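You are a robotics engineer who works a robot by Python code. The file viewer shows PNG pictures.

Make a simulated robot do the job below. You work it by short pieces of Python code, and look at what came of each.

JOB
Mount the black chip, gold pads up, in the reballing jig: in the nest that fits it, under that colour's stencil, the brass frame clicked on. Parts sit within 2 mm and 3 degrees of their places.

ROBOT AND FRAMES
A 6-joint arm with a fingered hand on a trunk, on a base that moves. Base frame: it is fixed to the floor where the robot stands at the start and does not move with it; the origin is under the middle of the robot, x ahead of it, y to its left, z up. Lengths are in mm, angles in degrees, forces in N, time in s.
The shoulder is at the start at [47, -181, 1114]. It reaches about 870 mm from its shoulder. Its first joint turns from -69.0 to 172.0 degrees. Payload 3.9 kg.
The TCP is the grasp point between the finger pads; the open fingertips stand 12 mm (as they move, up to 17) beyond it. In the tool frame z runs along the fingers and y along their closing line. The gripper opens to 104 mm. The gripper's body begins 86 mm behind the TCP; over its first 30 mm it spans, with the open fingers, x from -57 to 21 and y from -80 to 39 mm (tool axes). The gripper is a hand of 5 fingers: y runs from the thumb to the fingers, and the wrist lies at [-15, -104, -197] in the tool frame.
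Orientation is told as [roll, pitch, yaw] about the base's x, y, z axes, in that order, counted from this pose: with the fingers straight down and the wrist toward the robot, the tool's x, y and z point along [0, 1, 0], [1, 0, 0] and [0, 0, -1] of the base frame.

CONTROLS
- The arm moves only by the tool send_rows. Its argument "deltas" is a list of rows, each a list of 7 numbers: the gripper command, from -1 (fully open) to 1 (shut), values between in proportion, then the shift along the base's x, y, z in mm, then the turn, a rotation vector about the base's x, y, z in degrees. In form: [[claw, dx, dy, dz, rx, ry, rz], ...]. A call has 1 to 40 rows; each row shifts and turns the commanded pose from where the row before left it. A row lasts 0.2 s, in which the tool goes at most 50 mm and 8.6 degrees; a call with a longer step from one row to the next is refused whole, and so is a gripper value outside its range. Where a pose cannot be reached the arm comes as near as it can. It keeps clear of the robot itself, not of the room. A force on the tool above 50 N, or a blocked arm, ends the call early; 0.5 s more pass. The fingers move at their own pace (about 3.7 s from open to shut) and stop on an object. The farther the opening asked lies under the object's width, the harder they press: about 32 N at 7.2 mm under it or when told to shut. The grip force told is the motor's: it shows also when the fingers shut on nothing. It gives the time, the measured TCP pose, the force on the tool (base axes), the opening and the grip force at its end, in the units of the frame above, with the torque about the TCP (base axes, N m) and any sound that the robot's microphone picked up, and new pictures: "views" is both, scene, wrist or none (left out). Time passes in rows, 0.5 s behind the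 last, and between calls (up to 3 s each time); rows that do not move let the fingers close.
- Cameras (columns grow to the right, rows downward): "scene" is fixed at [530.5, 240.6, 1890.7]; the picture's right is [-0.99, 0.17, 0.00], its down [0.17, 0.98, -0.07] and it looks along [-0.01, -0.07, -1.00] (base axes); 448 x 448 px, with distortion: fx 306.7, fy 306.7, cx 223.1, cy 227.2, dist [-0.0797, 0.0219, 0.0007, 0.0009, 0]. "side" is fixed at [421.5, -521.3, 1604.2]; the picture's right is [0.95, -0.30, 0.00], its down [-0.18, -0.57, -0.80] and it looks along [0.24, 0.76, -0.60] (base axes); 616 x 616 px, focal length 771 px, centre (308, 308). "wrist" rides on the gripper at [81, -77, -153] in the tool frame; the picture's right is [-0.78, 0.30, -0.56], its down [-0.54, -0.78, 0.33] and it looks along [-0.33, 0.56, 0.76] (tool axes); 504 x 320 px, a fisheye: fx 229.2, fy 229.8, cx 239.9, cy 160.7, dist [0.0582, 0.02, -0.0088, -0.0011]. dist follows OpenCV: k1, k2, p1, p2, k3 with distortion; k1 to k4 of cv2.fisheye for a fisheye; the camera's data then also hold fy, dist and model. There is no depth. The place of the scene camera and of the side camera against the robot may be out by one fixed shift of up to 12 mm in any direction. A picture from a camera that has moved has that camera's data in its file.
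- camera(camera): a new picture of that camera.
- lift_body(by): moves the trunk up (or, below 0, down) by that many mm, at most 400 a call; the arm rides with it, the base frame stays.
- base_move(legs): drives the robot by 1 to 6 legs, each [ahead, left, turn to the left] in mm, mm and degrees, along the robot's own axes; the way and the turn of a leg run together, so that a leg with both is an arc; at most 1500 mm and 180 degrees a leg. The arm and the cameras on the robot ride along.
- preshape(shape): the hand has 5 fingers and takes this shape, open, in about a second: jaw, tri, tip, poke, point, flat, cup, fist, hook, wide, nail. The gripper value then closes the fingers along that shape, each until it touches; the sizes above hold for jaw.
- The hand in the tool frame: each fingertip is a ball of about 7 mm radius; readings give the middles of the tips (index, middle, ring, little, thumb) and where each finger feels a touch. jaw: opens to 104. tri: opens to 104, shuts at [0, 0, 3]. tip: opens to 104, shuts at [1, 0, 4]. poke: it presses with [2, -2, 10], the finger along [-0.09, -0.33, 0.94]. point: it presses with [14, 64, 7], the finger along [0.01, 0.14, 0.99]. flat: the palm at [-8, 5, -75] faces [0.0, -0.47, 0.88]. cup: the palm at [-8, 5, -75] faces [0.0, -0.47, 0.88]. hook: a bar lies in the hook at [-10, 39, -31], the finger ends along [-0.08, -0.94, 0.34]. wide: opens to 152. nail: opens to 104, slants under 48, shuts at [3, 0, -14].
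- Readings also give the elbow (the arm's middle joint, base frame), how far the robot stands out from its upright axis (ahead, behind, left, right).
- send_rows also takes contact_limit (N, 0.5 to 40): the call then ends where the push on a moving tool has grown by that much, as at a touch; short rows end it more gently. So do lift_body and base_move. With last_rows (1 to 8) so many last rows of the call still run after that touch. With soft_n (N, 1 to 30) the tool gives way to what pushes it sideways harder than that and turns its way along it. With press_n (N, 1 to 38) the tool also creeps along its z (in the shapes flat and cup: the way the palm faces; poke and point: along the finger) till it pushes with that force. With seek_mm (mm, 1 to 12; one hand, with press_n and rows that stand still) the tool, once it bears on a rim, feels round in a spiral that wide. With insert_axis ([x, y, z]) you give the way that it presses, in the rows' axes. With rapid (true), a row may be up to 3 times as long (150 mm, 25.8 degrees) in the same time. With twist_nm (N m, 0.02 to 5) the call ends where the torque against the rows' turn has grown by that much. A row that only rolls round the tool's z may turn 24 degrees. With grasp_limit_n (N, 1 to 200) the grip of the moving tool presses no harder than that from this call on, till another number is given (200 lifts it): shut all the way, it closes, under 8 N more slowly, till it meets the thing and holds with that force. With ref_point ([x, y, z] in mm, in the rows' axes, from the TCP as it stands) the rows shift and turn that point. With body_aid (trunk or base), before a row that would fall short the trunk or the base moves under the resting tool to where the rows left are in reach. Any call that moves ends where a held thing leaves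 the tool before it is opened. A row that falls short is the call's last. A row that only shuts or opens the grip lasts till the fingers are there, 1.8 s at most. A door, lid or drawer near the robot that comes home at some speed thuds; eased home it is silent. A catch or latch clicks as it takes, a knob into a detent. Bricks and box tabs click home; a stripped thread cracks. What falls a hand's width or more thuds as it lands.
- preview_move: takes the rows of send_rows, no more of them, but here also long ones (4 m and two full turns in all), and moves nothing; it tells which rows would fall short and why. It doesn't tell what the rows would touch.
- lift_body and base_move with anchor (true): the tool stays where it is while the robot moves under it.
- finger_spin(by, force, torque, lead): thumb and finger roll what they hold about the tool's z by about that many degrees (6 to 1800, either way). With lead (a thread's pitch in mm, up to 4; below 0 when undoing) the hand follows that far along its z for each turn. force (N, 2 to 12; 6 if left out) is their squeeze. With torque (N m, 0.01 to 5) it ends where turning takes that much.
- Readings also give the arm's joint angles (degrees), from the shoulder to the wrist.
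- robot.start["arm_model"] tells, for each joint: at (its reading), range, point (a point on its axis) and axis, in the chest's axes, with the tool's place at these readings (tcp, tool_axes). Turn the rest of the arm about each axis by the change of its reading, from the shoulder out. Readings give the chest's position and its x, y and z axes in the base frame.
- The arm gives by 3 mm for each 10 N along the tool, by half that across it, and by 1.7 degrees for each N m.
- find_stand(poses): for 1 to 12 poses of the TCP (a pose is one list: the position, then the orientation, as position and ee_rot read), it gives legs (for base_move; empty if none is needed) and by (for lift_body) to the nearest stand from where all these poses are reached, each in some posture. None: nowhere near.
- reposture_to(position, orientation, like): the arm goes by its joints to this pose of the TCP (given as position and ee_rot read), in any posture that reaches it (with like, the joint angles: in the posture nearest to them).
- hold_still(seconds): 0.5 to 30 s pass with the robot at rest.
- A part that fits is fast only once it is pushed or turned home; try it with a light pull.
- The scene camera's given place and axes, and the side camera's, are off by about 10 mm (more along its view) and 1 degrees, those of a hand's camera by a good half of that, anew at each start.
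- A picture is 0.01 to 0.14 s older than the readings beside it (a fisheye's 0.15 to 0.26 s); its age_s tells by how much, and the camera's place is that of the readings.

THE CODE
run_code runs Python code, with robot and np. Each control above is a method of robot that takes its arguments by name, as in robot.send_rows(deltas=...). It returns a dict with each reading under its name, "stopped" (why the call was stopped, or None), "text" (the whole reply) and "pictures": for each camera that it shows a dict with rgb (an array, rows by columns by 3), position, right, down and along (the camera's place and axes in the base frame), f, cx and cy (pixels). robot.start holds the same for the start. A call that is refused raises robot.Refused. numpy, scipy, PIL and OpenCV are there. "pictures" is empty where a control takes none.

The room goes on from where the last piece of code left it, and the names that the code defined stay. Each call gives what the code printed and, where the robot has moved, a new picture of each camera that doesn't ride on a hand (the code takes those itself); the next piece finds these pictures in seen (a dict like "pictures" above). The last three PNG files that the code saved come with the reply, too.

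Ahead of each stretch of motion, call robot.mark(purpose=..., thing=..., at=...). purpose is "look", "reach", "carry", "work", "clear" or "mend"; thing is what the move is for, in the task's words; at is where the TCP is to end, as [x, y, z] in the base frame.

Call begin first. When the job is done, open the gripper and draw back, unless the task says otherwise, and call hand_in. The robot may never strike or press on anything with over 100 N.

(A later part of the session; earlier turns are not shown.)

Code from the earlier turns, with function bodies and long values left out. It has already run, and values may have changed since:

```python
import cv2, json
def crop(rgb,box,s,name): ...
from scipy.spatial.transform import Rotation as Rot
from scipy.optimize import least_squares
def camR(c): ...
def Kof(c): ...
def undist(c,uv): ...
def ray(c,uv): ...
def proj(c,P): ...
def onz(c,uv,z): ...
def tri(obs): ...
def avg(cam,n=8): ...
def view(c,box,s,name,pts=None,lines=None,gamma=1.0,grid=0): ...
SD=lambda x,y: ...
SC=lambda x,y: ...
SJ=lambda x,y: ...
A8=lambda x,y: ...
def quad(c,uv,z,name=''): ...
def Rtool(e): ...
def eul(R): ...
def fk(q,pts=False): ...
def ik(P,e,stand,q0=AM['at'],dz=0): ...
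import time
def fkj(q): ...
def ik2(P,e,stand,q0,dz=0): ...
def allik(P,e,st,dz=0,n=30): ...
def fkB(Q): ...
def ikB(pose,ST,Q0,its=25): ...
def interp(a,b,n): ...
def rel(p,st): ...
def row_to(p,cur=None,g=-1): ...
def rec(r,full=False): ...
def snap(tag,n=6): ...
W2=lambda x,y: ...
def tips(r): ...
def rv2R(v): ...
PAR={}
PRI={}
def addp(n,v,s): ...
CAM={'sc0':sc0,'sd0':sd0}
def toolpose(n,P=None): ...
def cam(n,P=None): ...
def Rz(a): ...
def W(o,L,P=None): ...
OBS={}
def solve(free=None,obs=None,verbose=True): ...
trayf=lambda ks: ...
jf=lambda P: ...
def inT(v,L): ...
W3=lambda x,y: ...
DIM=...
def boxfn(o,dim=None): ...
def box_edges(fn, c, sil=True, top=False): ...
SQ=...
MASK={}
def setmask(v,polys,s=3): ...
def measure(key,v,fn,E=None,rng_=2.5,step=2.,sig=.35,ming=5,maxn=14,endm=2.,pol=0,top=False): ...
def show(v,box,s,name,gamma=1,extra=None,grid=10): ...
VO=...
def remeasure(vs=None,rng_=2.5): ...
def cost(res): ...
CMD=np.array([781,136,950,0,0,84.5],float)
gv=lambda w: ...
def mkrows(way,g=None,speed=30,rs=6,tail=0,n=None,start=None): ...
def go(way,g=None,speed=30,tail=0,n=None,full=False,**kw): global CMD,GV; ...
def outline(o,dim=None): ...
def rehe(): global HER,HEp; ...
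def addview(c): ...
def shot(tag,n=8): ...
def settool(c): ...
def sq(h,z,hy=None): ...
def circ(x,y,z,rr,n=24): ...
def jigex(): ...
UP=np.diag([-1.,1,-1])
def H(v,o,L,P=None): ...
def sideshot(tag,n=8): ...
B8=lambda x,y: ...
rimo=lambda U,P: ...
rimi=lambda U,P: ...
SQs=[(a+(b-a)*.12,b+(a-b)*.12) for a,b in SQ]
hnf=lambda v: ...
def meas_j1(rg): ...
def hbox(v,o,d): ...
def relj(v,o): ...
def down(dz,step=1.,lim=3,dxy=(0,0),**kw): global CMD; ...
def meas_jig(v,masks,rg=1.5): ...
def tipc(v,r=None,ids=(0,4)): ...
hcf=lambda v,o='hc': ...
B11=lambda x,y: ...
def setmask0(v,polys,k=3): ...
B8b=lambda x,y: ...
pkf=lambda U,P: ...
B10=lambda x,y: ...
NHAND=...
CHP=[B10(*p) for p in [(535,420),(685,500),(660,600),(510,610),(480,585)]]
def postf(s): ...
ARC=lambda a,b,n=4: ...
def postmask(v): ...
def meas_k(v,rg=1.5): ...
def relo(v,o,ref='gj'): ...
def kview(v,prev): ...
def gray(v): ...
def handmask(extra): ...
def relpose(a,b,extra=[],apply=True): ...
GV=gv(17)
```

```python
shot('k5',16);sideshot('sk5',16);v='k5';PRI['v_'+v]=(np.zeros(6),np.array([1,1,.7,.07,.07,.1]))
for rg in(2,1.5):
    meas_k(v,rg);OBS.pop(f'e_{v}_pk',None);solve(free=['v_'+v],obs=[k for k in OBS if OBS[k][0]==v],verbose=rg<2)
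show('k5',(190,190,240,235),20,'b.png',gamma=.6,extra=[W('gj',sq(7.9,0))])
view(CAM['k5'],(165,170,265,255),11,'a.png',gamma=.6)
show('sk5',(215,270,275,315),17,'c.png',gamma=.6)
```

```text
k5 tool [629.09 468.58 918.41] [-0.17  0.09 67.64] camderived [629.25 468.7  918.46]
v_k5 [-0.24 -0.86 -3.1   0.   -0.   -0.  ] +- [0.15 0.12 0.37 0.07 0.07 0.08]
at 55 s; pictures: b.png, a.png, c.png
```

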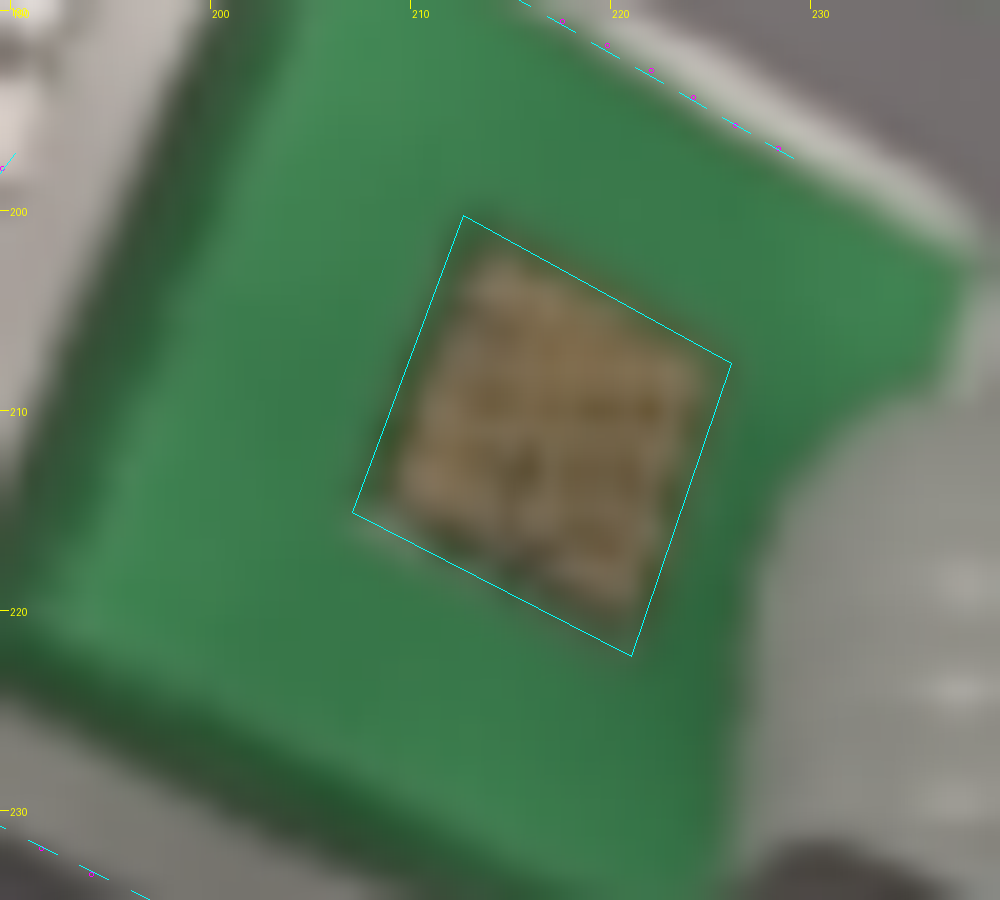

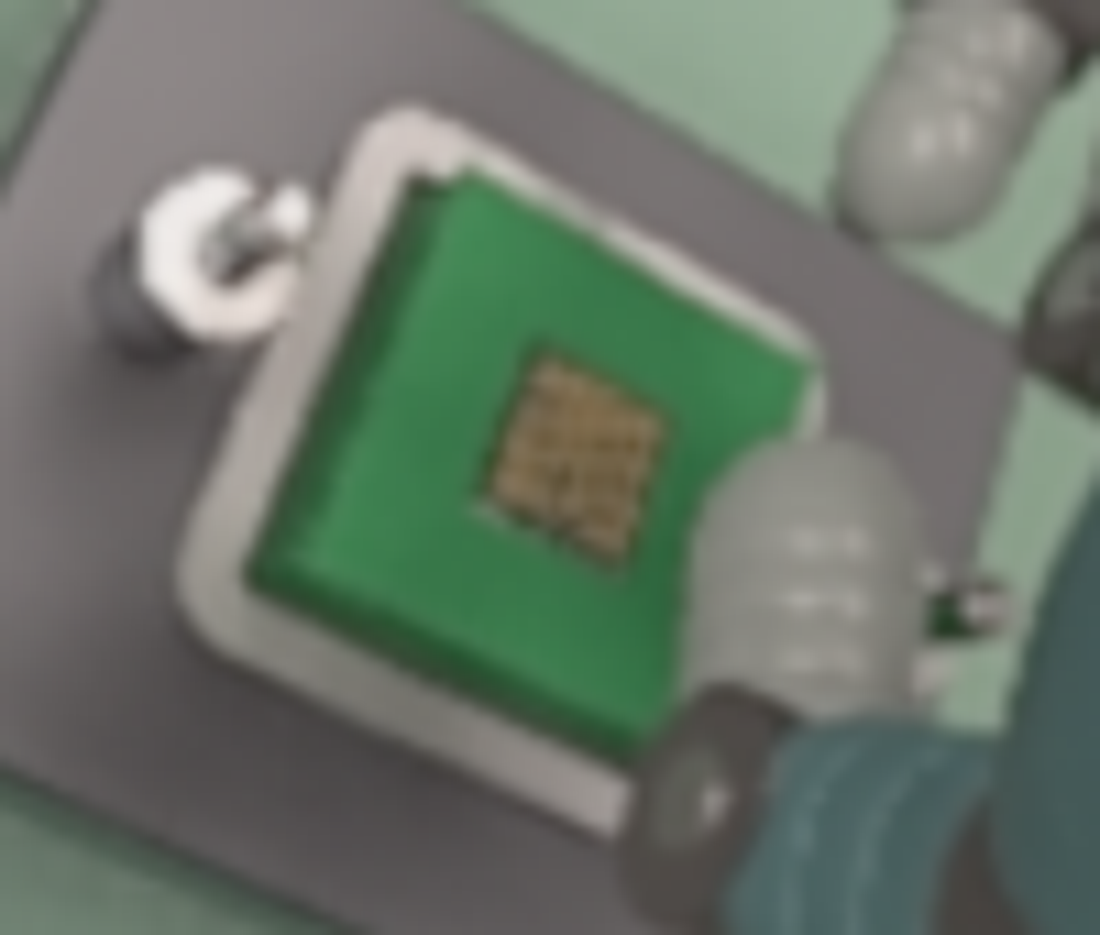

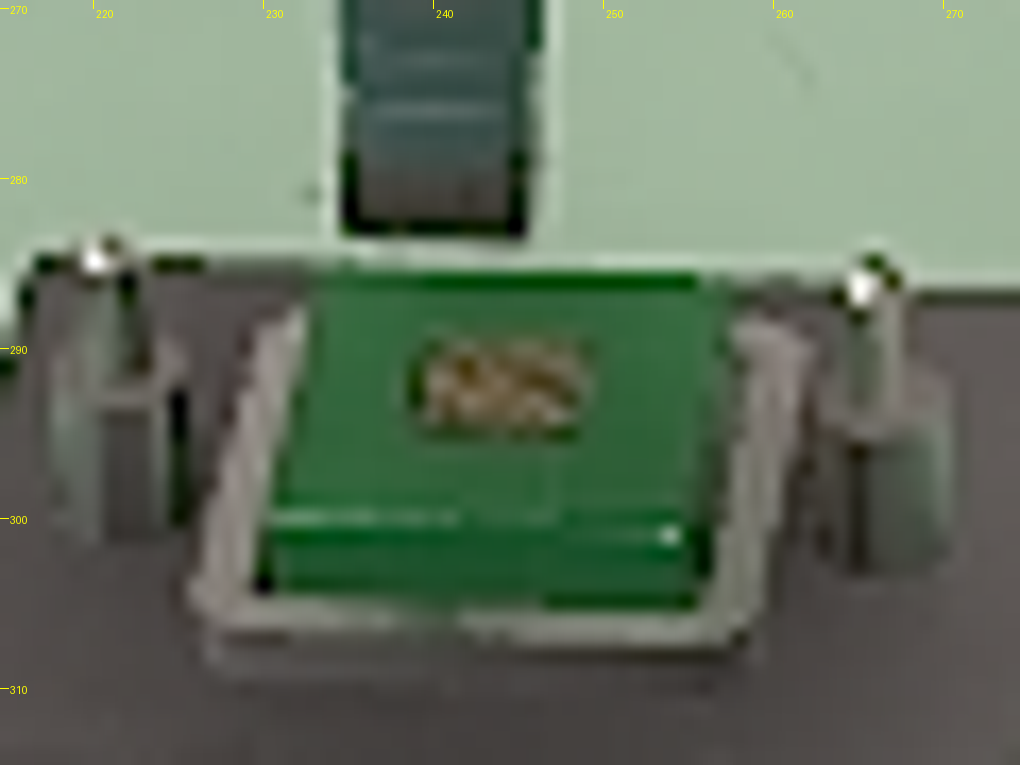

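```python
g=PAR['gs'];print(g)
robot.mark(purpose='reach',thing='green stencil',at=[float(g[0]),float(g[1]),871])
r=rec(robot.preshape(shape='tri'))
way=[[640,450,930,0,0,69],[850,115,925,0,0,83],[g[0],g[1],893,0,0,g[3]+90]]
print(robot.preview_move(deltas=mkrows(way,speed=42)+[[GV,0,0,-25,0,0,0]])['text'])
r=go(way,g=gv(62),speed=42)
```

```text
[864.6   92.45 868.15  -6.02]
t 56.1 pos [629.7, 468.9, 918.1] rot [-0.2, 0.3, 67.6] F [0.9, 0.6, 0.0] M [0.0, 0.0, -0.01] open 96.0 ff 0.0 q [47.8, -13.2, 0.0, 53.3, -3.2, -64.6, -10.2] stopped None
every row is in reach
fingertips at the last pose, as now bent (base frame): [[863.0, 151.0, 865.0], [880.0, 147.0, 864.0], [889.0, 83.0, 923.0], [901.0, 80.0, 930.0], [857.0, 34.0, 866.0]]
t 60.1 pos [865.2, 91.0, 890.6] rot [0.0, 0.2, 84.0] F [-0.5, 0.8, -0.5] M [0.01, -0.01, -0.01] open 62.5 ff 0.0 q [38.0, 38.8, 0.0, 55.4, 60.2, -77.0, -56.0] stopped None
tips [[7.9, 38.2, 3.8], [-8.9, 38.2, 3.6], [-25.0, -7.3, -54.8], [-36.9, -8.7, -61.8], [0.0, -38.6, 2.4]] ["joints allow a turn about the tool's z of: [150.0, -10.0]"]
at 60 s; pictures: scene, side
```

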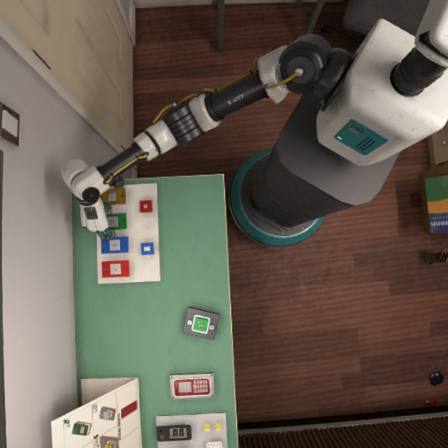

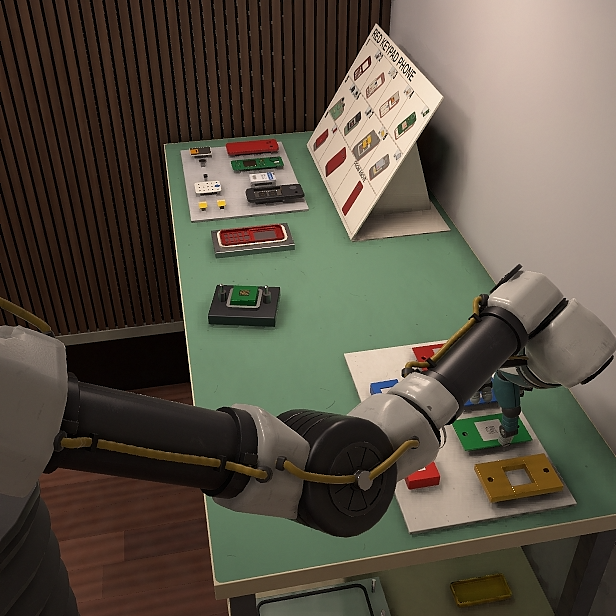

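```python
def tview(v,objs,mask,prev=None):
    shot(v);MASK[v]=mask;VO[v]=objs
    if prev: PAR['v_'+v]=PAR['v_'+prev].copy()
    PRI['v_'+v]=(PAR['v_'+v].copy(),np.array([1.5,1.5,1.5,.12,.12,.15]))
    for rg in(3,2,1.5):
        remeasure([v],rg);res=solve(free=['v_'+v],obs=[k for k in OBS if OBS[k][0]==v],verbose=rg<2)
    print({k:round(float(np.sqrt(np.mean(x**2))),2) for k,x in res.items()})
def intool(v,o):
    p,R=toolpose(v);Ru=R@UP;d=Ru.T@(PAR[o][:3]-p);e=Rot.from_matrix(Ru.T@Rz(PAR[o][3])).as_rotvec(degrees=True);print(o,'in upright tool',d,e);return d,e
tview('s1',['gs','bs','rn','bn','fr','tray'],MASK['n2']);intool('s1','gs')
show('s1',(0,0,504,320),3,'a.png',grid=0,gamma=.8)
```

```text
s1 tool [864.7   92.01 892.4 ] [ 0.02  0.18 83.98] camderived [864.16  92.48 892.33]
v_s1 [-1.99  1.19  0.82  0.    0.05  0.05] +- [0.05 0.05 0.08 0.04 0.06 0.02]
{'e_s1_gs': 0.34, 'e_s1_gsfoil': 0.1, 'e_s1_bs': 0.32, 'e_s1_bsfoil': 0.15, 'e_s1_rn': 0.56, 'e_s1_bn': 0.33, 'e_s1_fr': 0.63, 'e_s1_tray': 0.19}
gs in upright tool [  1.99  -0.48 -25.06] [ 0.18 -0.07 -0.05]
at 60 s; pictures: a.png
```

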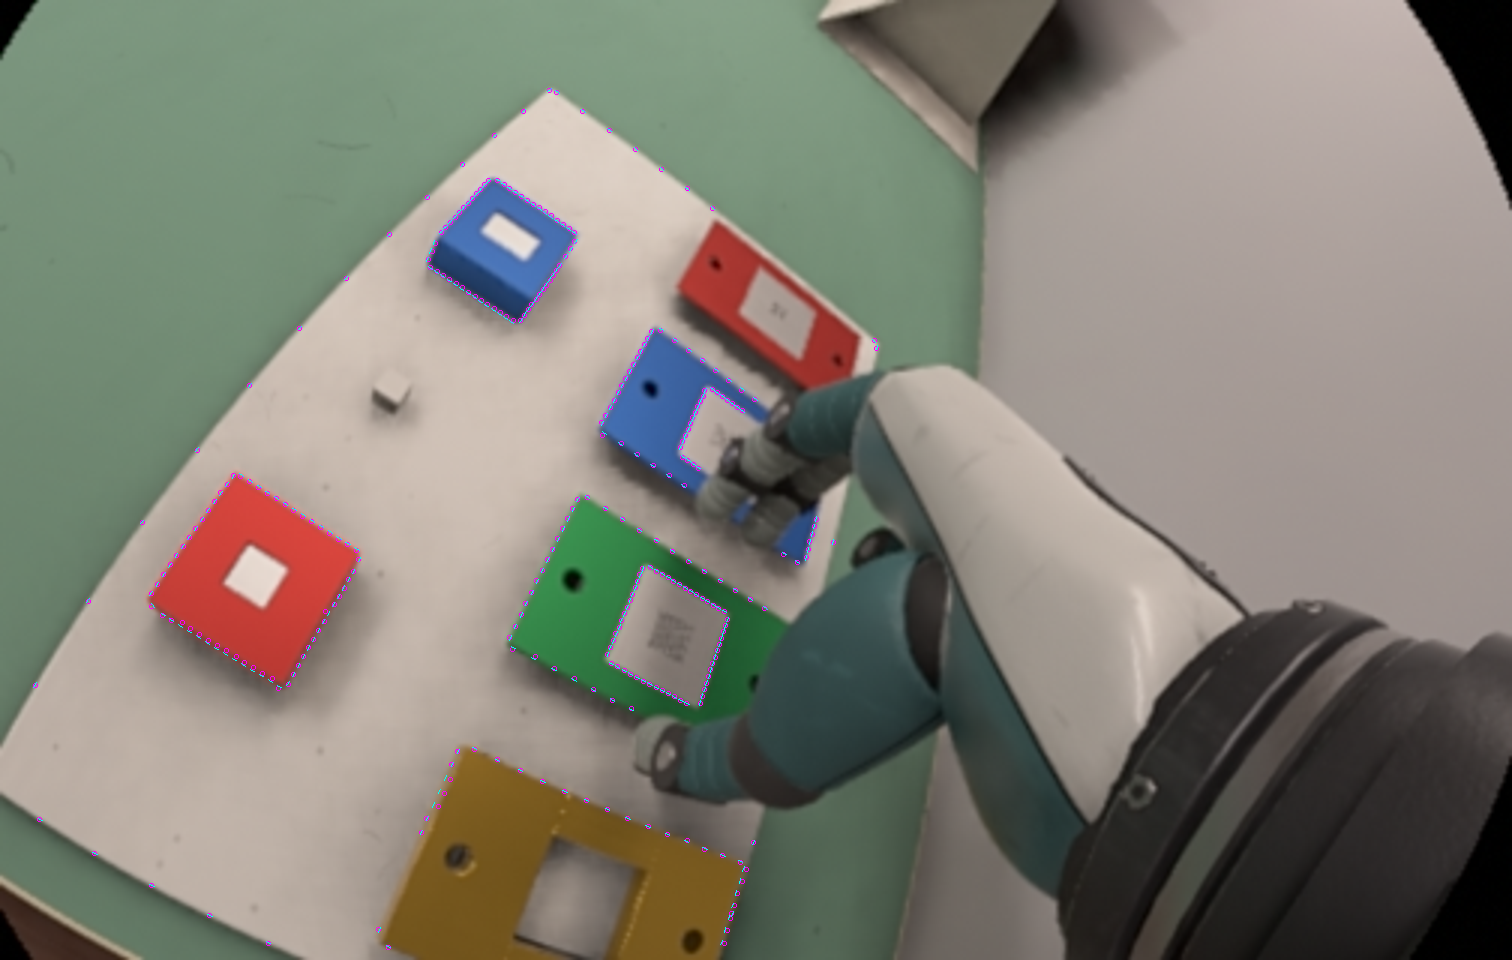

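```python
EXTRA={}
def solve(free=None,obs=None,verbose=True):
    names=free or list(PAR); sl={};n=0;own=[]
    for k in names: sl[k]=slice(n,n+len(PAR[k]));n+=len(PAR[k]);own+=[k]*len(PAR[k])
    x0=np.concatenate([PAR[k] for k in names]);mu=np.concatenate([PRI[k][0] for k in names]);sg=np.concatenate([PRI[k][1] for k in names])
    O={k:OBS[k] for k in (obs or OBS)};byv={}
    for k,o in O.items(): byv.setdefault(o[0],[]).append(k)
    def mkP(x): P=dict(PAR);P.update({k:x[sl[k]] for k in names});return P
    def fv(v,P,d=False):
        ks=byv[v];c=cam(v,P);X=[np.reshape(O[k][1](P),(-1,3)) for k in ks];uv=proj(c,np.concatenate(X));i=0;out={}
        for k,xx in zip(ks,X):
            o=O[k];e=uv[i:i+len(xx)]-o[2];i+=len(xx);out[k]=(e.ravel() if o[3] is None else (e*o[3]).sum(1))
        if d: return out
        rr=np.concatenate([out[k]/O[k][4] for k in out]);return np.sign(rr)*np.sqrt(8*(np.sqrt(1+rr**2/4)-1))
    class Spy(dict):
        def __getitem__(s,k): s.u.add(k);return dict.__getitem__(s,k)
    dep={}
    for v in byv: sp=Spy(mkP(x0));sp.u=set();fv(v,sp);dep[v]=sp.u
    fe=lambda P:np.array([g(P) for g in EXTRA.values()]).ravel()
    def f(x): P=mkP(x);return np.concatenate([fv(v,P) for v in byv]+[fe(P),(x-mu)/sg])
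    def jac(x):
        P=mkP(x);b={v:fv(v,P) for v in byv};f0=f(x);J=np.empty((len(f0),len(x)))
        for i in range(len(x)):
            h=min(sg[i],1)*1e-3;y=x.copy();y[i]+=h;P=mkP(y);J[:,i]=(np.concatenate([fv(v,P) if own[i] in dep[v] else b[v] for v in byv]+[fe(P),(y-mu)/sg])-f0)/h
        return J
    s=least_squares(f,x0,jac=jac,x_scale=np.minimum(sg,1),max_nfev=25,ftol=1e-5); sd=np.sqrt(np.diag(np.linalg.inv(s.jac.T@s.jac)))
    for k in names:
        PAR[k]=s.x[sl[k]].copy()
        if verbose is True or (verbose and k in verbose): print(k,PAR[k],'+-',sd[sl[k]])
    P=mkP(s.x);return {k:x for v in byv for k,x in fv(v,P,True).items()}
for v,c in CAM.items():
    if c['kind']=='wrist' and v not in('start','lifted','turned'): PRI['v_'+v]=(np.zeros(6),np.array([1.1,1.1,1.1,.13,.13,.13]))
PRI['tray'][1][2]=5;PRI['intr']=(np.zeros(4),np.array([.005,1,1,.005]))
MASK['c3']=MASK['c1'];VO['c3']=['bn','fr','tray','chip'];remeasure(['c3'],2)
VO['s1'].append('rs');remeasure(['s1'],1.5)
EXTRA['n3']=lambda P:(toolpose('n3',P)[0][2]-P['tray'][2]-11.0)/.5
EXTRA['c3']=lambda P:(toolpose('c3',P)[0][2]-P['tray'][2]+6.9)/.3
OBS['f_c']=('c3',inT('c3',[[2.7,18,-13.9]]),np.array([(205+492/11-.5,160+245/11-.5)]),None,.8)
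OBS['f_j4']=('j4',inT('j4',[[9.0,31.3,4.1],[-8.9,31,4.2]]),np.array([(140+775/8-.5,130+346/8-.5),(140+890/8-.5,130+417/8-.5)]),None,.8)
t0=time.time();res=solve(verbose=['he','intr','tray','gs','fr','sdm','fd','nd','jig','post','gj','v_s1','v_n3','v_c3']);print(time.time()-t0,PAR['intr']*1000,[g(PAR) for g in EXTRA.values()])
print({k:round(float(np.sqrt(np.mean(x**2))),2) for k,x in res.items() if 's1' in k},res['f_j4'],res['f_c'],res['f_w2'])
intool('s1','gs');show('s1',(110,150,280,320),7,'a.png',gamma=.7)
```

```text
he [ 3.98 -0.77 -5.03 -0.71 -0.02 -0.69] +- [0.38 0.44 0.73 0.14 0.13 0.07]
intr [-0.01 -1.08 -0.53  0.  ] +- [0.   0.44 0.6  0.  ]
tray [825.29 135.35 856.08  -6.05] +- [0.5  0.51 0.45 0.08]
jig [626.28 468.01 869.4  -21.51] +- [0.53 0.49 0.53 0.11]
gs [865.18  91.71 867.35  -6.11] +- [0.54 0.54 0.51 0.12]
fr [856.85   7.97 874.2   -6.15] +- [0.59 0.59 0.56 0.13]
nd [19.44 19.35 15.56] +- [0.04 0.04 0.1 ]
sdm [45.63 26.48  1.25] +- [0.09 0.06 0.11]
fd [45.67 26.6   9.04] +- [0.12 0.11 0.34]
v_n3 [ 0.04 -1.15 -0.71  0.05 -0.19  0.05] +- [0.34 0.35 0.34 0.07 0.07 0.05]
post [36.16 16.65  6.67] +- [0.09 0.22 0.03]
gj [626.4  467.75 885.   -21.26] +- [0.55 0.5  0.52 0.32]
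v_c3 [ 0.86 -0.63 -0.35 -0.13 -0.05  0.04] +- [0.45 0.47 0.45 0.07 0.09 0.06]
v_s1 [-1.66  0.07  0.63  0.05 -0.05  0.07] +- [0.41 0.4  0.36 0.06 0.07 0.05]
2.3553922176361084 [   -6.18 -1081.64  -531.51     1.77] [np.float64(0.7154179057840793), np.float64(-0.4006856736292915)]
{'e_s1_gs': 0.29, 'e_s1_gsfoil': 0.1, 'e_s1_bs': 0.27, 'e_s1_bsfoil': 0.11, 'e_s1_rn': 0.51, 'e_s1_bn': 0.26, 'e_s1_fr': 0.53, 'e_s1_tray': 0.18, 'e_s1_rs': 0.23, 'e_s1_rsfoil': 0.2} [-0.26 -0.96  0.08  0.16] [-0.18 -0.02] [0.43 0.13 0.02 1.19]
gs in upright tool [  2.15  -0.09 -25.68] [ 0.12  0.02 -0.15]
at 60 s; pictures: a.png
```

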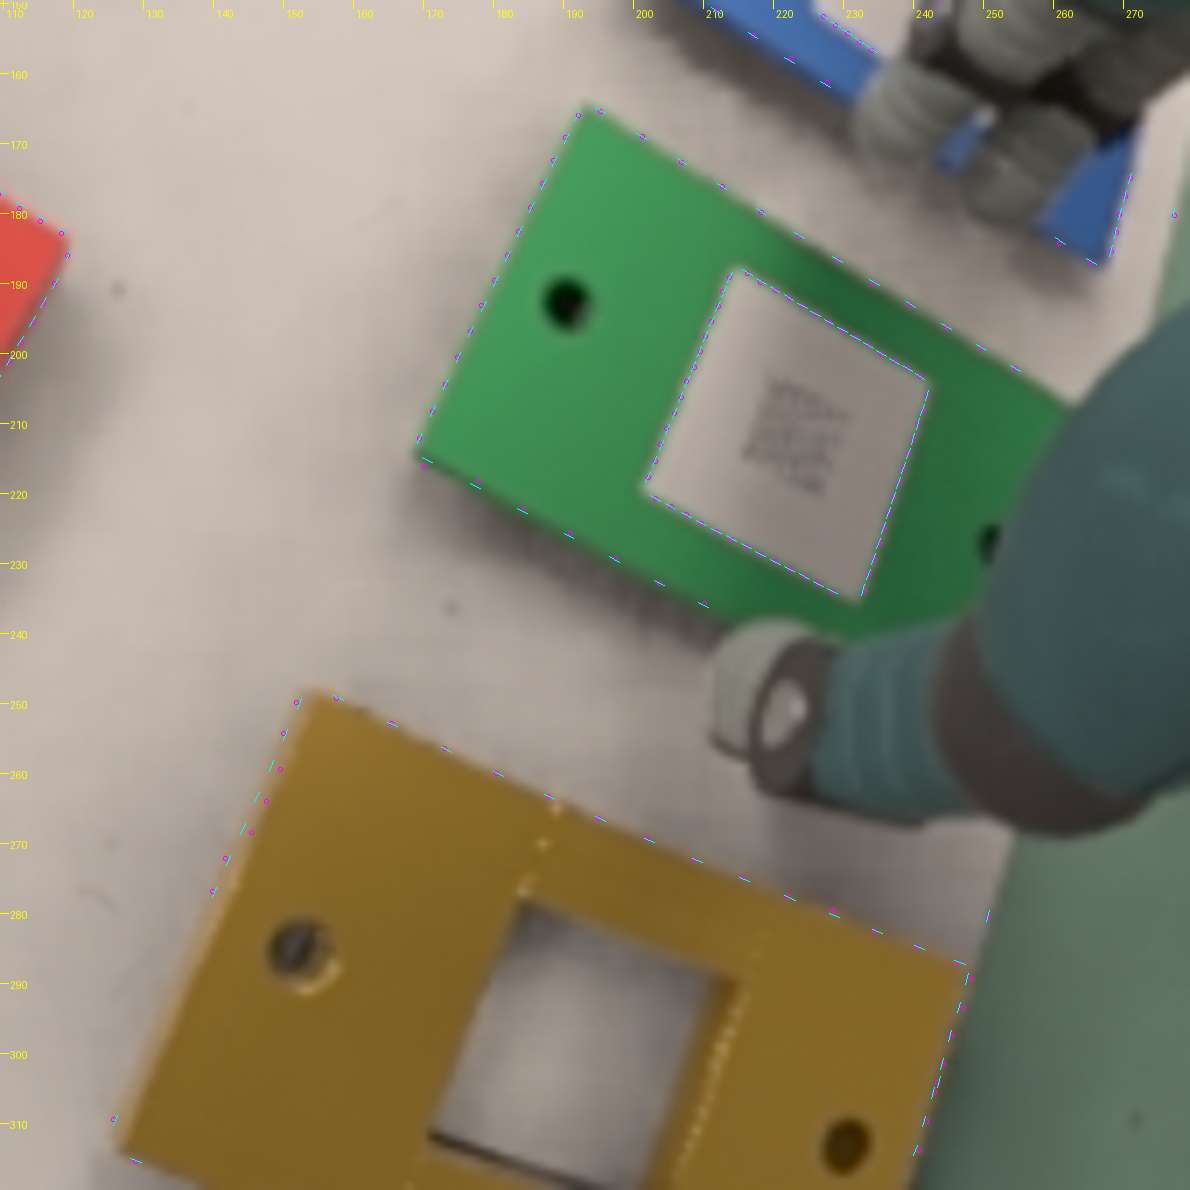

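```python
d,e=intool('s1','gs');p,R=toolpose('s1');tgt=CMD.copy();tgt[:3]+=R@UP@(d-[0,0,-2.5]);tgt[5]+=e[2]-.3;print(tgt)
r=go([tgt],speed=10)
```

```text
gs in upright tool [  2.15  -0.09 -25.68] [ 0.12  0.02 -0.15]
[866.74  92.08 869.82   0.     0.    83.52]
t 62.1 pos [867.2, 90.4, 869.3] rot [0.2, -0.2, 83.6] F [0.5, 0.4, -0.5] M [0.01, -0.02, 0.02] open 62.5 ff 0.0 q [39.6, 37.5, 0.0, 49.2, 60.0, -74.1, -60.0] stopped None
tips [[7.9, 38.2, 3.8], [-8.9, 38.2, 3.6], [-25.0, -7.3, -54.8], [-36.9, -8.7, -61.8], [0.0, -38.6, 2.4]] ["joints allow a turn about the tool's z of: [150.0, -10.0]"]
at 62 s; pictures: scene, side
```

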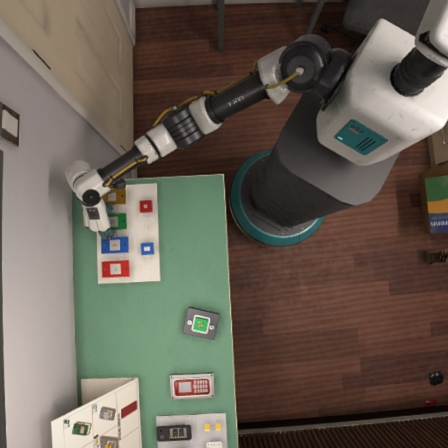

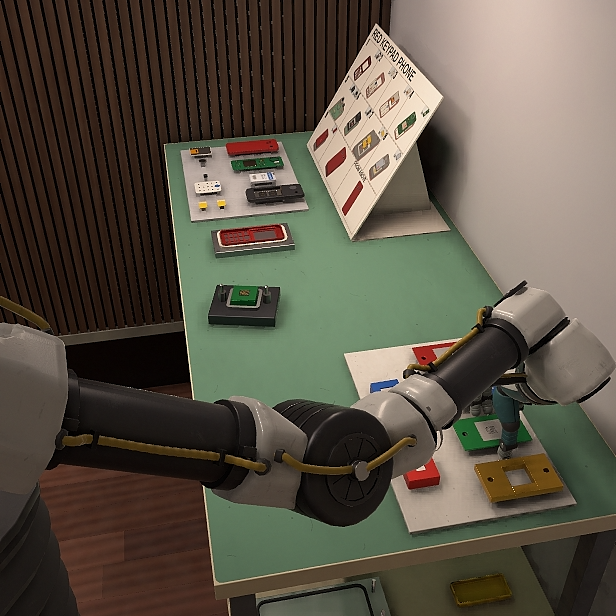

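```python
tview('s2',['gs','bs','rs','rn','bn','fr','tray'],MASK['n2'],'s1');intool('s2','gs')
show('s2',(150,120,300,290),7,'a.png',gamma=.7)
```

```text
s2 tool [866.73  91.47 869.77] [ 0.23 -0.24 83.54] camderived [866.01  91.53 869.13]
v_s2 [-0.22 -0.57 -0.18  0.07 -0.18  0.02] +- [0.03 0.04 0.07 0.03 0.04 0.02]
{'e_s2_gs': 0.24, 'e_s2_gsfoil': 0.12, 'e_s2_bs': 0.26, 'e_s2_bsfoil': 0.12, 'e_s2_rs': 0.28, 'e_s2_rsfoil': 0.24, 'e_s2_rn': 0.68, 'e_s2_bn': 0.28, 'e_s2_fr': 0.27, 'e_s2_tray': 0.56}
gs in upright tool [-1.41  0.65 -2.25] [-0.33 -0.06  0.34]
at 62 s; pictures: a.png
```

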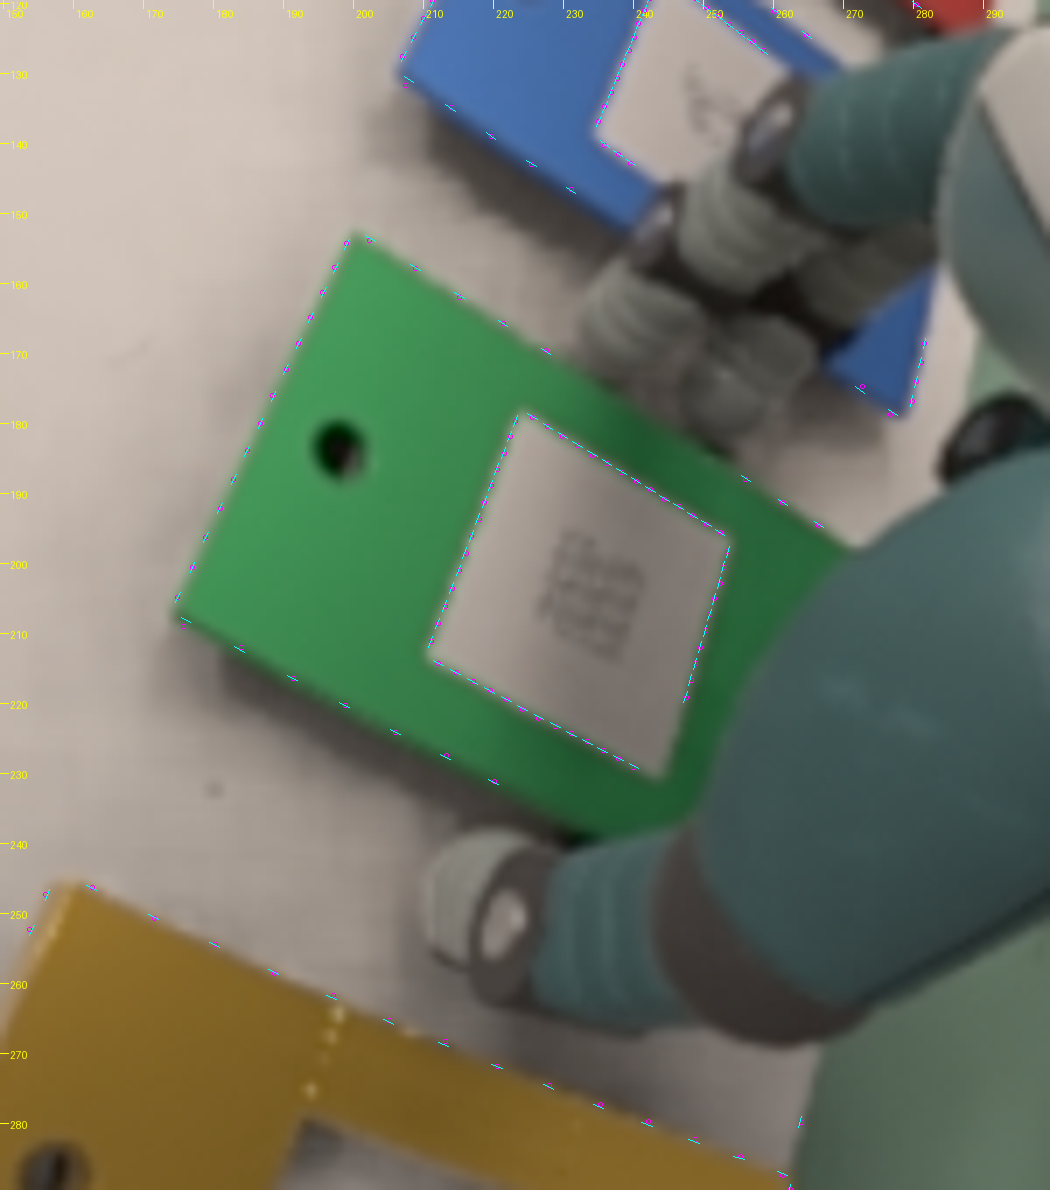

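```python
r=rec(robot.send_rows(deltas=[[1,0,0,0,0,0,0]]*2,grasp_limit_n=7.5),True);GV=1.
```

```text
time_s: 63.9
position: [867.1, 90.3, 869.2]
ee_rot: [0.2, -0.2, 83.6]
wrist_force: [0.0, 0.9, 0.3]
mean force: [0.01, 0.12, -0.05]
moment: [0.02, 0.02, 0.02]
opening: 48.5
finger_force: 7.7
shape: tri
fingertips: [[8.9, 31.1, 4.1], [-9.1, 30.8, 3.8], [-24.6, -7.2, -62.4], [-36.4, -6.3, -67.9], [-0.2, -33.8, 3.0]]
touch: [[9.1, 25.6, 3.9], [-9.0, 25.6, 4.5], -, -, [0.1, -28.2, 2.7]]
joint angles: [39.6, 37.5, 0.0, 49.2, 60.0, -74.1, -60.0]
elbow: [561.2, -92.7, 1106.3]
joints allow a turn about the tool's z of: [150.0, -10.0]
trunk travel left (down, up): [-395.0, 63.0]
robot x, y, heading: [142.9, -6.0, 50.1]
stands out: [600.0, 288.0, 290.0, 626.0]
chest position: [126.9, -25.9, 1292.2]
chest axes: [[0.6368, 0.7709, -0.0127], [-0.7709, 0.6369, 0.0038], [0.0111, 0.0074, 0.9999]]
at 64 s; pictures: scene, side
```

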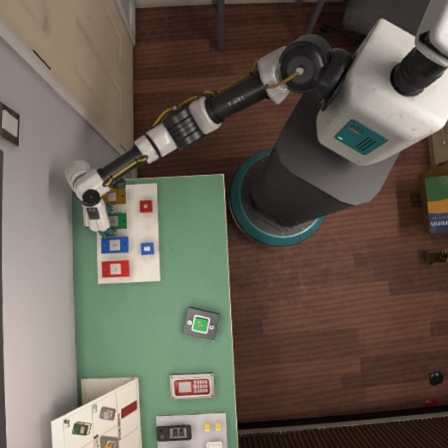

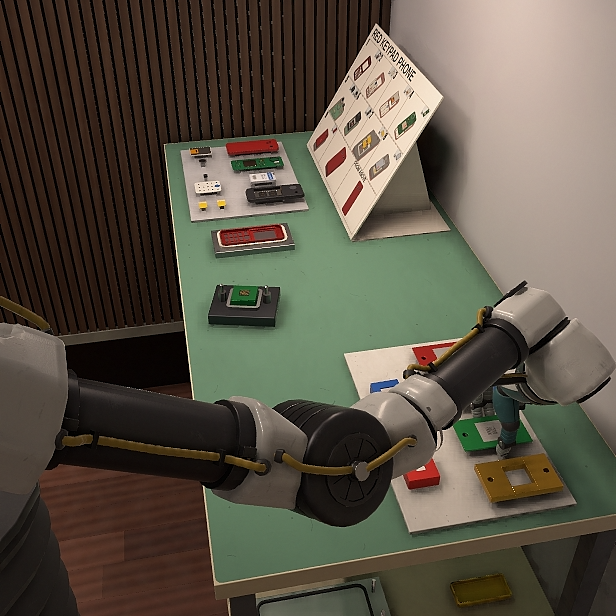

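```python
tview('s3',['bs','rs','bn','fr','tray'],MASK['n2'],'s2');d,e=intool('s3','gs')
show('s3',(150,120,300,290),7,'a.png',gamma=.7,extra=[outline('gs'),W('gs',sq(17.2,0))])
```

```text
s3 tool [866.69  91.41 869.74] [ 0.23 -0.23 83.54] camderived [865.97  91.41 869.09]
v_s3 [-1.07 -0.97  0.75  0.05 -0.61 -0.31] +- [0.06 0.06 0.11 0.04 0.05 0.03]
{'e_s3_bs': 0.39, 'e_s3_bsfoil': 0.2, 'e_s3_rs': 0.27, 'e_s3_rsfoil': 0.33, 'e_s3_bn': 0.25, 'e_s3_fr': 0.69, 'e_s3_tray': 0.55}
gs in upright tool [-0.61  1.19 -3.14] [-0.35  0.37  0.66]
at 64 s; pictures: a.png
```

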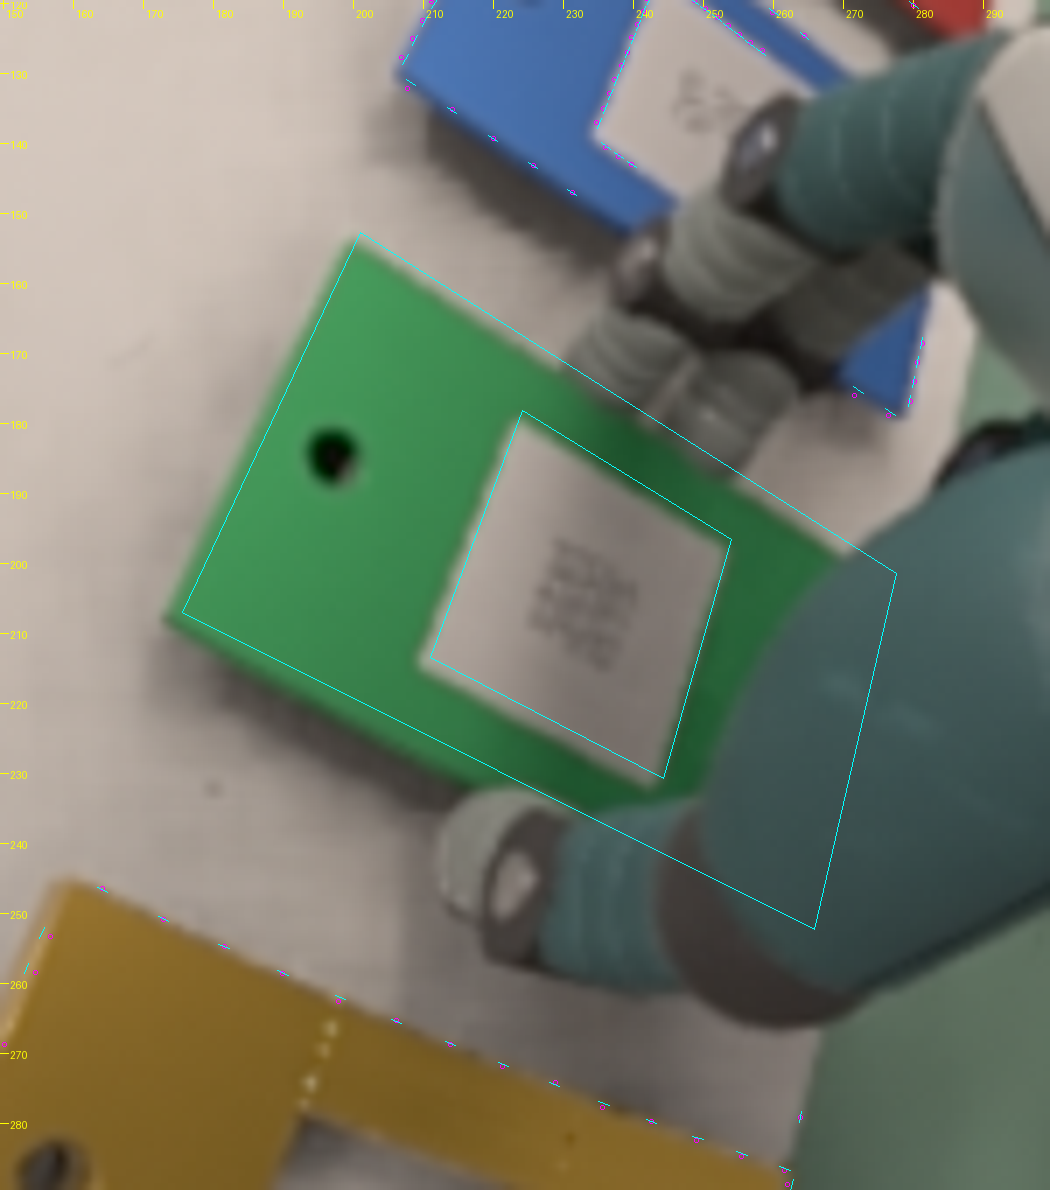

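```python
for k in list(OBS):
    if OBS[k][0]=='s3': del OBS[k]
VO.pop('s3')
J=PAR['jig'];tp=J[:3]-Rz(J[3])@np.array([-2,-.6,0])
robot.mark(purpose='carry',thing='green stencil',at=[float(tp[0]),float(tp[1]),890])
r=go([[CMD[0],CMD[1],925,0,0,CMD[5]],[660,415,935,0,0,70],[tp[0],tp[1],925,0,0,J[3]+90-.3]],speed=34)
```

```text
t 69.5 pos [628.7, 466.7, 924.5] rot [0.1, -0.3, 68.5] F [0.1, -0.1, -0.1] M [-0.01, 0.01, 0.05] open 47.9 ff 7.8 q [47.3, -13.1, 0.0, 55.6, -2.3, -66.1, -11.1] stopped None
tips [[7.9, 30.9, 4.2], [-8.6, 31.6, 4.3], [-25.1, -4.3, -65.0], [-36.6, -5.1, -71.7], [1.8, -32.5, 3.1]] ['touch: [[8.3, 25.5, 4.1], [-7.6, 26.0, 4.0], -, -, [1.3, -28.3, 2.6]]', "joints allow a turn about the tool's z of: [20.0, -40.0]"]
at 69 s; pictures: scene, side
```

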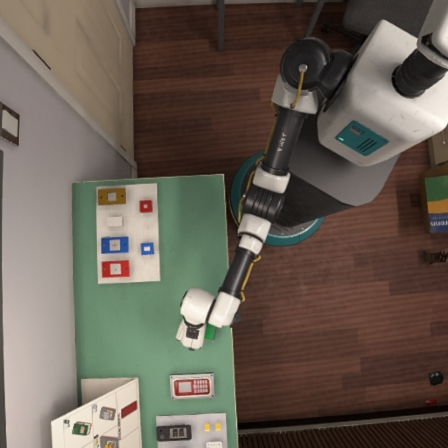

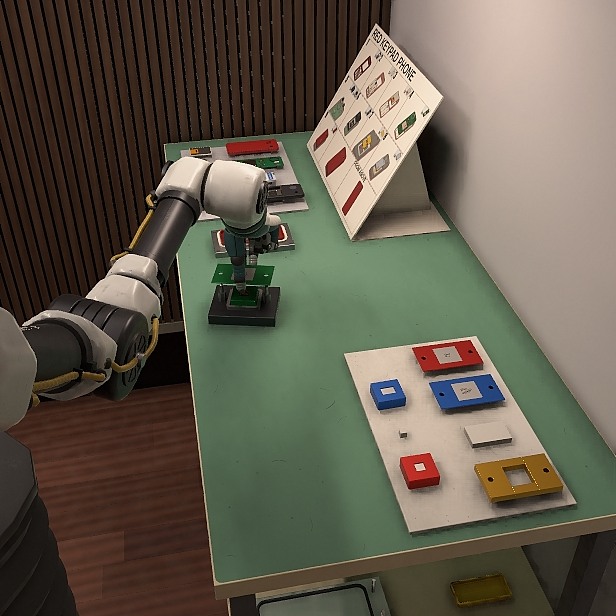

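```python
shot('t1');sideshot('st1');PRI['v_t1']=(np.zeros(6),np.array([1.1,1.1,1.1,.13,.13,.13]))
addp('hs',[-2,-.6,-2.5,-.3,0,.3],[2,2,.5,.8,.8,2])
show('t1',(140,135,290,285),7,'a.png',gamma=.6,extra=[H('t1','hs',sq(17.2,0)),H('t1','hs',sq(45.6,0,26.5))]+jigex()[2:5]+[outline('jig')])
show('st1',(200,245,290,335),12,'b.png',gamma=.6,extra=[H('t1','hs',sq(45.6,0,26.5))])
```

```text
t1 tool [628.65 467.2  924.94] [ 0.11 -0.32 68.42] camderived [629.34 466.28 924.22]
at 69 s; pictures: a.png, b.png
```

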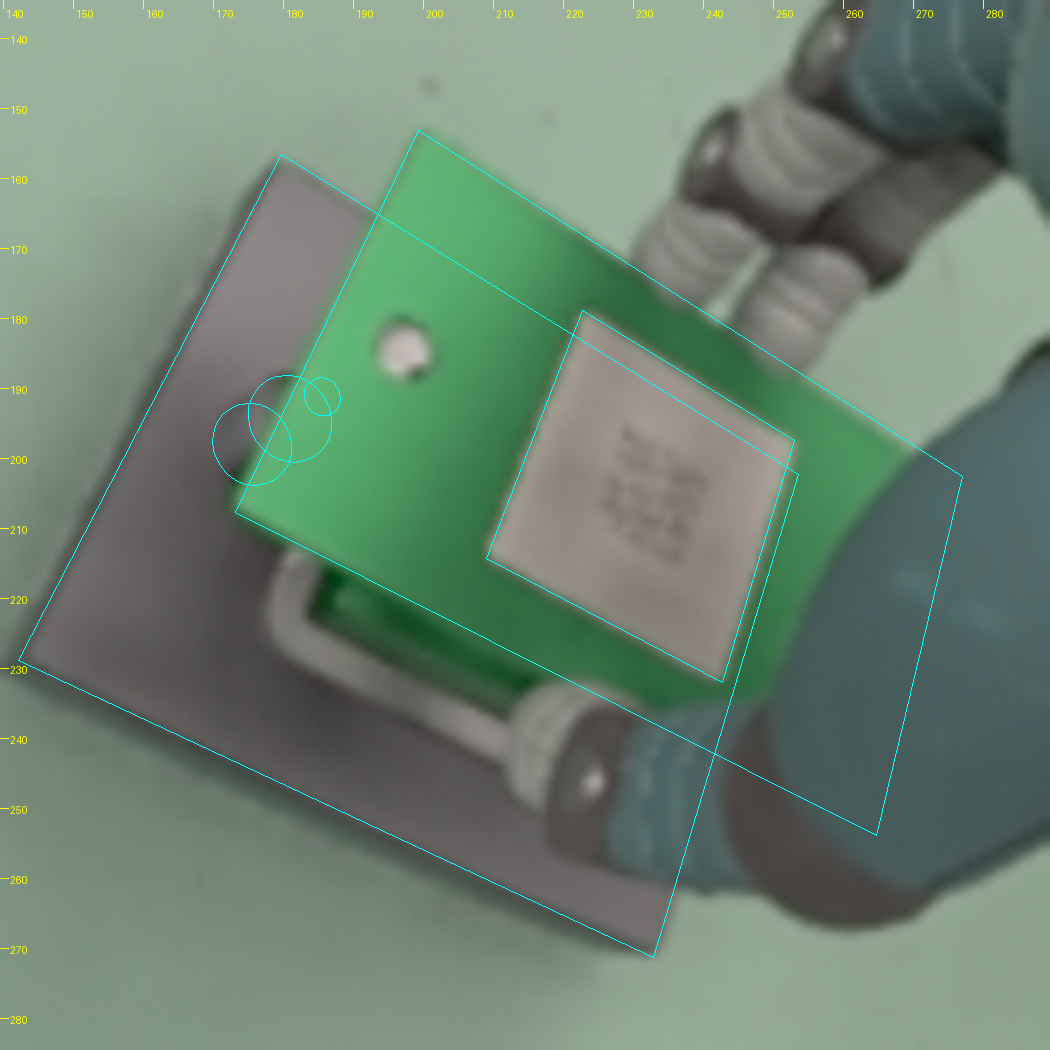

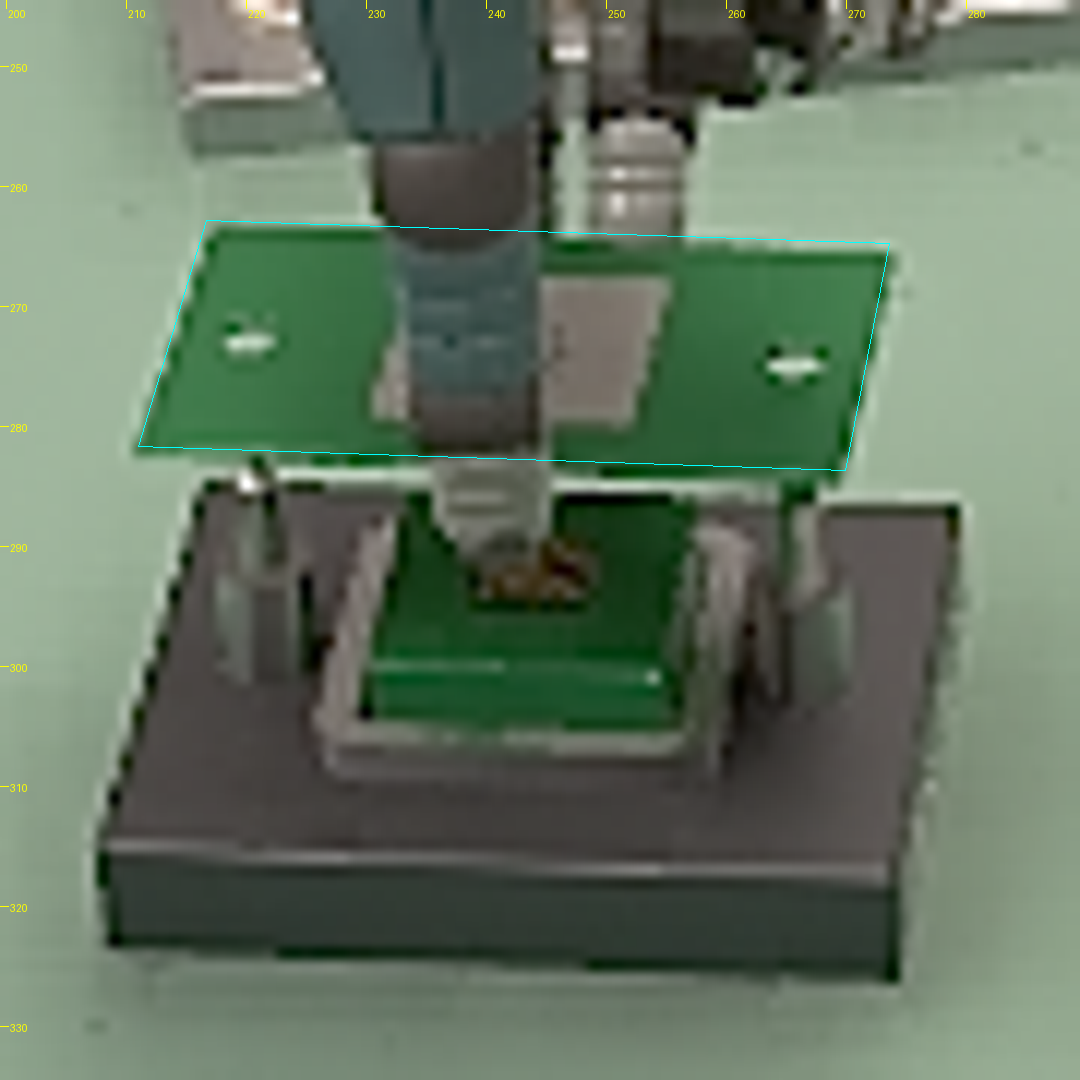

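```python
B7=lambda x,y:(140+x/7,135+y/7)
STH=[B7(*p) for p in [(503,750),(525,695),(580,675),(650,705),(760,695),(800,580),(900,455),(1050,335),(2000,335),(2000,1300),(850,935),(730,890),(630,890),(550,850)]]
SFG=[B7(*p) for p in [(630,260),(690,115),(800,0),(1050,0),(1050,150),(900,290),(815,375),(780,372)]]
def hull(v,X): return [tuple(p+.5) for p in cv2.convexHull(proj(cam(v),X).astype(np.float32))[:,0]]
def hf(v,o,dim): return lambda U,P:H(v,o,U*dim(P),P)
foild=lambda P:np.r_[P['foil'],P['foil'],1]
def meas_t(v,sv,o='hs',dim=DIM['gs'],rg=1.5,inner=foild):
    setmask0(v,[STH,SFG,hull(v,np.concatenate(hbox(v,o,dim(PAR))))],5)
    measure(f'e_{v}_jig',v,boxfn('jig'),rng_=rg+.5,sig=.7);measure(f'e_{v}_ro',v,rimo,[SQs[0],SQs[3]],rng_=rg,pol=-1,sig=.5)
    setmask0(v,[STH,SFG],5)
    measure(f'e_{v}_{o}',v,hf(v,o,dim),rng_=rg,sig=.5)
    if inner: measure(f'e_{v}_{o}in',v,hf(v,o,inner),SQ,rng_=rg,pol=-1,sig=.3)
    if sv:
        p,R=toolpose(v);th=np.array([[x,y,z] for x in(-10,10) for y,z in((-42,8),(-32,11),(-50,-40),(-30,-70))]);setmask0(sv,[hull(sv,p+th@R.T)],3)
        measure(f'e_{sv}_{o}',sv,hf(v,o,dim),rng_=rg,sig=.4,ming=4)
        if inner: measure(f'e_{sv}_{o}in',sv,hf(v,o,inner),SQ,rng_=rg,pol=-1)
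for rg in(2,1.5):
    meas_t('t1','st1',rg=rg);res=solve(verbose=['hs','v_t1','jig','post'] if rg<2 else False)
relo('t1','hs','jig');print({k:round(float(np.sqrt(np.mean(x**2))),2) for k,x in res.items() if 't1' in k})
tojig=lambda X:(np.array(X)-PAR['jig'][:3])@Rz(PAR['jig'][3])
pin=[('j1',(140+411/8-.5,140+431/8-.5)),('j3',(150+468/8-.5,130+412/8-.5)),('k5',(165+288/11-.5,170+208/11-.5)),('sd0',SJ(277,197))]
X,e=tri([(cam(v),uv) for v,uv in pin]);print('pin near',tojig(X),e)
X,e=tri([(cam('k5'),(165+985/11-.5,170+606/11-.5)),(cam('sd0'),SJ(862,215))]);print('pin far',tojig(X),e)
zs=H('t1','hs',[[-36,0,-.7],[36,0,-.7]])[:,2]
print('hole near wrist',tojig(onz(cam('t1'),[(140+404/7-.5,135+351/7-.5)],zs[0])))
print('hole near tri',tojig(tri([(cam('t1'),(140+404/7-.5,135+351/7-.5)),(cam('st1'),(200+249/12-.5,245+342/12-.5))])[0]))
print('holes side',tojig(onz(cam('st1'),[(200+249/12-.5,245+342/12-.5)],zs[0])),tojig(onz(cam('st1'),[(200+795/12-.5,245+365/12-.5)],zs[1])))
show('t1',(140,135,290,285),7,'a.png',gamma=.6);show('st1',(200,245,290,335),12,'b.png',gamma=.6)
```

```text
jig [626.12 467.87 869.67 -21.5 ] +- [0.5  0.47 0.48 0.11]
post [36.16 16.67  6.66] +- [0.08 0.21 0.03]
v_t1 [-0.38 -0.04 -0.27  0.01 -0.03 -0.03] +- [0.37 0.37 0.44 0.12 0.11 0.11]
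hs [-1.78 -0.46 -2.82 -0.34 -0.06 -0.67] +- [0.35 0.39 0.35 0.26 0.25 0.19]
hs in jig [ 0.48 -0.31 52.18] rot [ 0.01  0.03 -0.77]
{'e_t1_jig': 0.28, 'e_t1_ro': 0.16, 'e_t1_hs': 0.42, 'e_t1_hsin': 0.08, 'e_st1_hs': 0.35, 'e_st1_hsin': 0.22}
pin near [-35.81   0.96  29.09] [np.float64(0.28101361732028973), np.float64(0.36785661793476776), np.float64(0.23477336181602337), np.float64(0.688079733761849)]
pin far [35.54  0.05 29.48] [np.float64(0.17283104180353331), np.float64(0.1728310418034082)]
hole near wrist [[-35.34  -0.02  51.49]]
hole near tri [-35.38  -0.06  51.55]
holes side [[-35.41  -0.01  51.49]] [[36.53 -0.83 51.46]]
at 69 s; pictures: a.png, b.png
```

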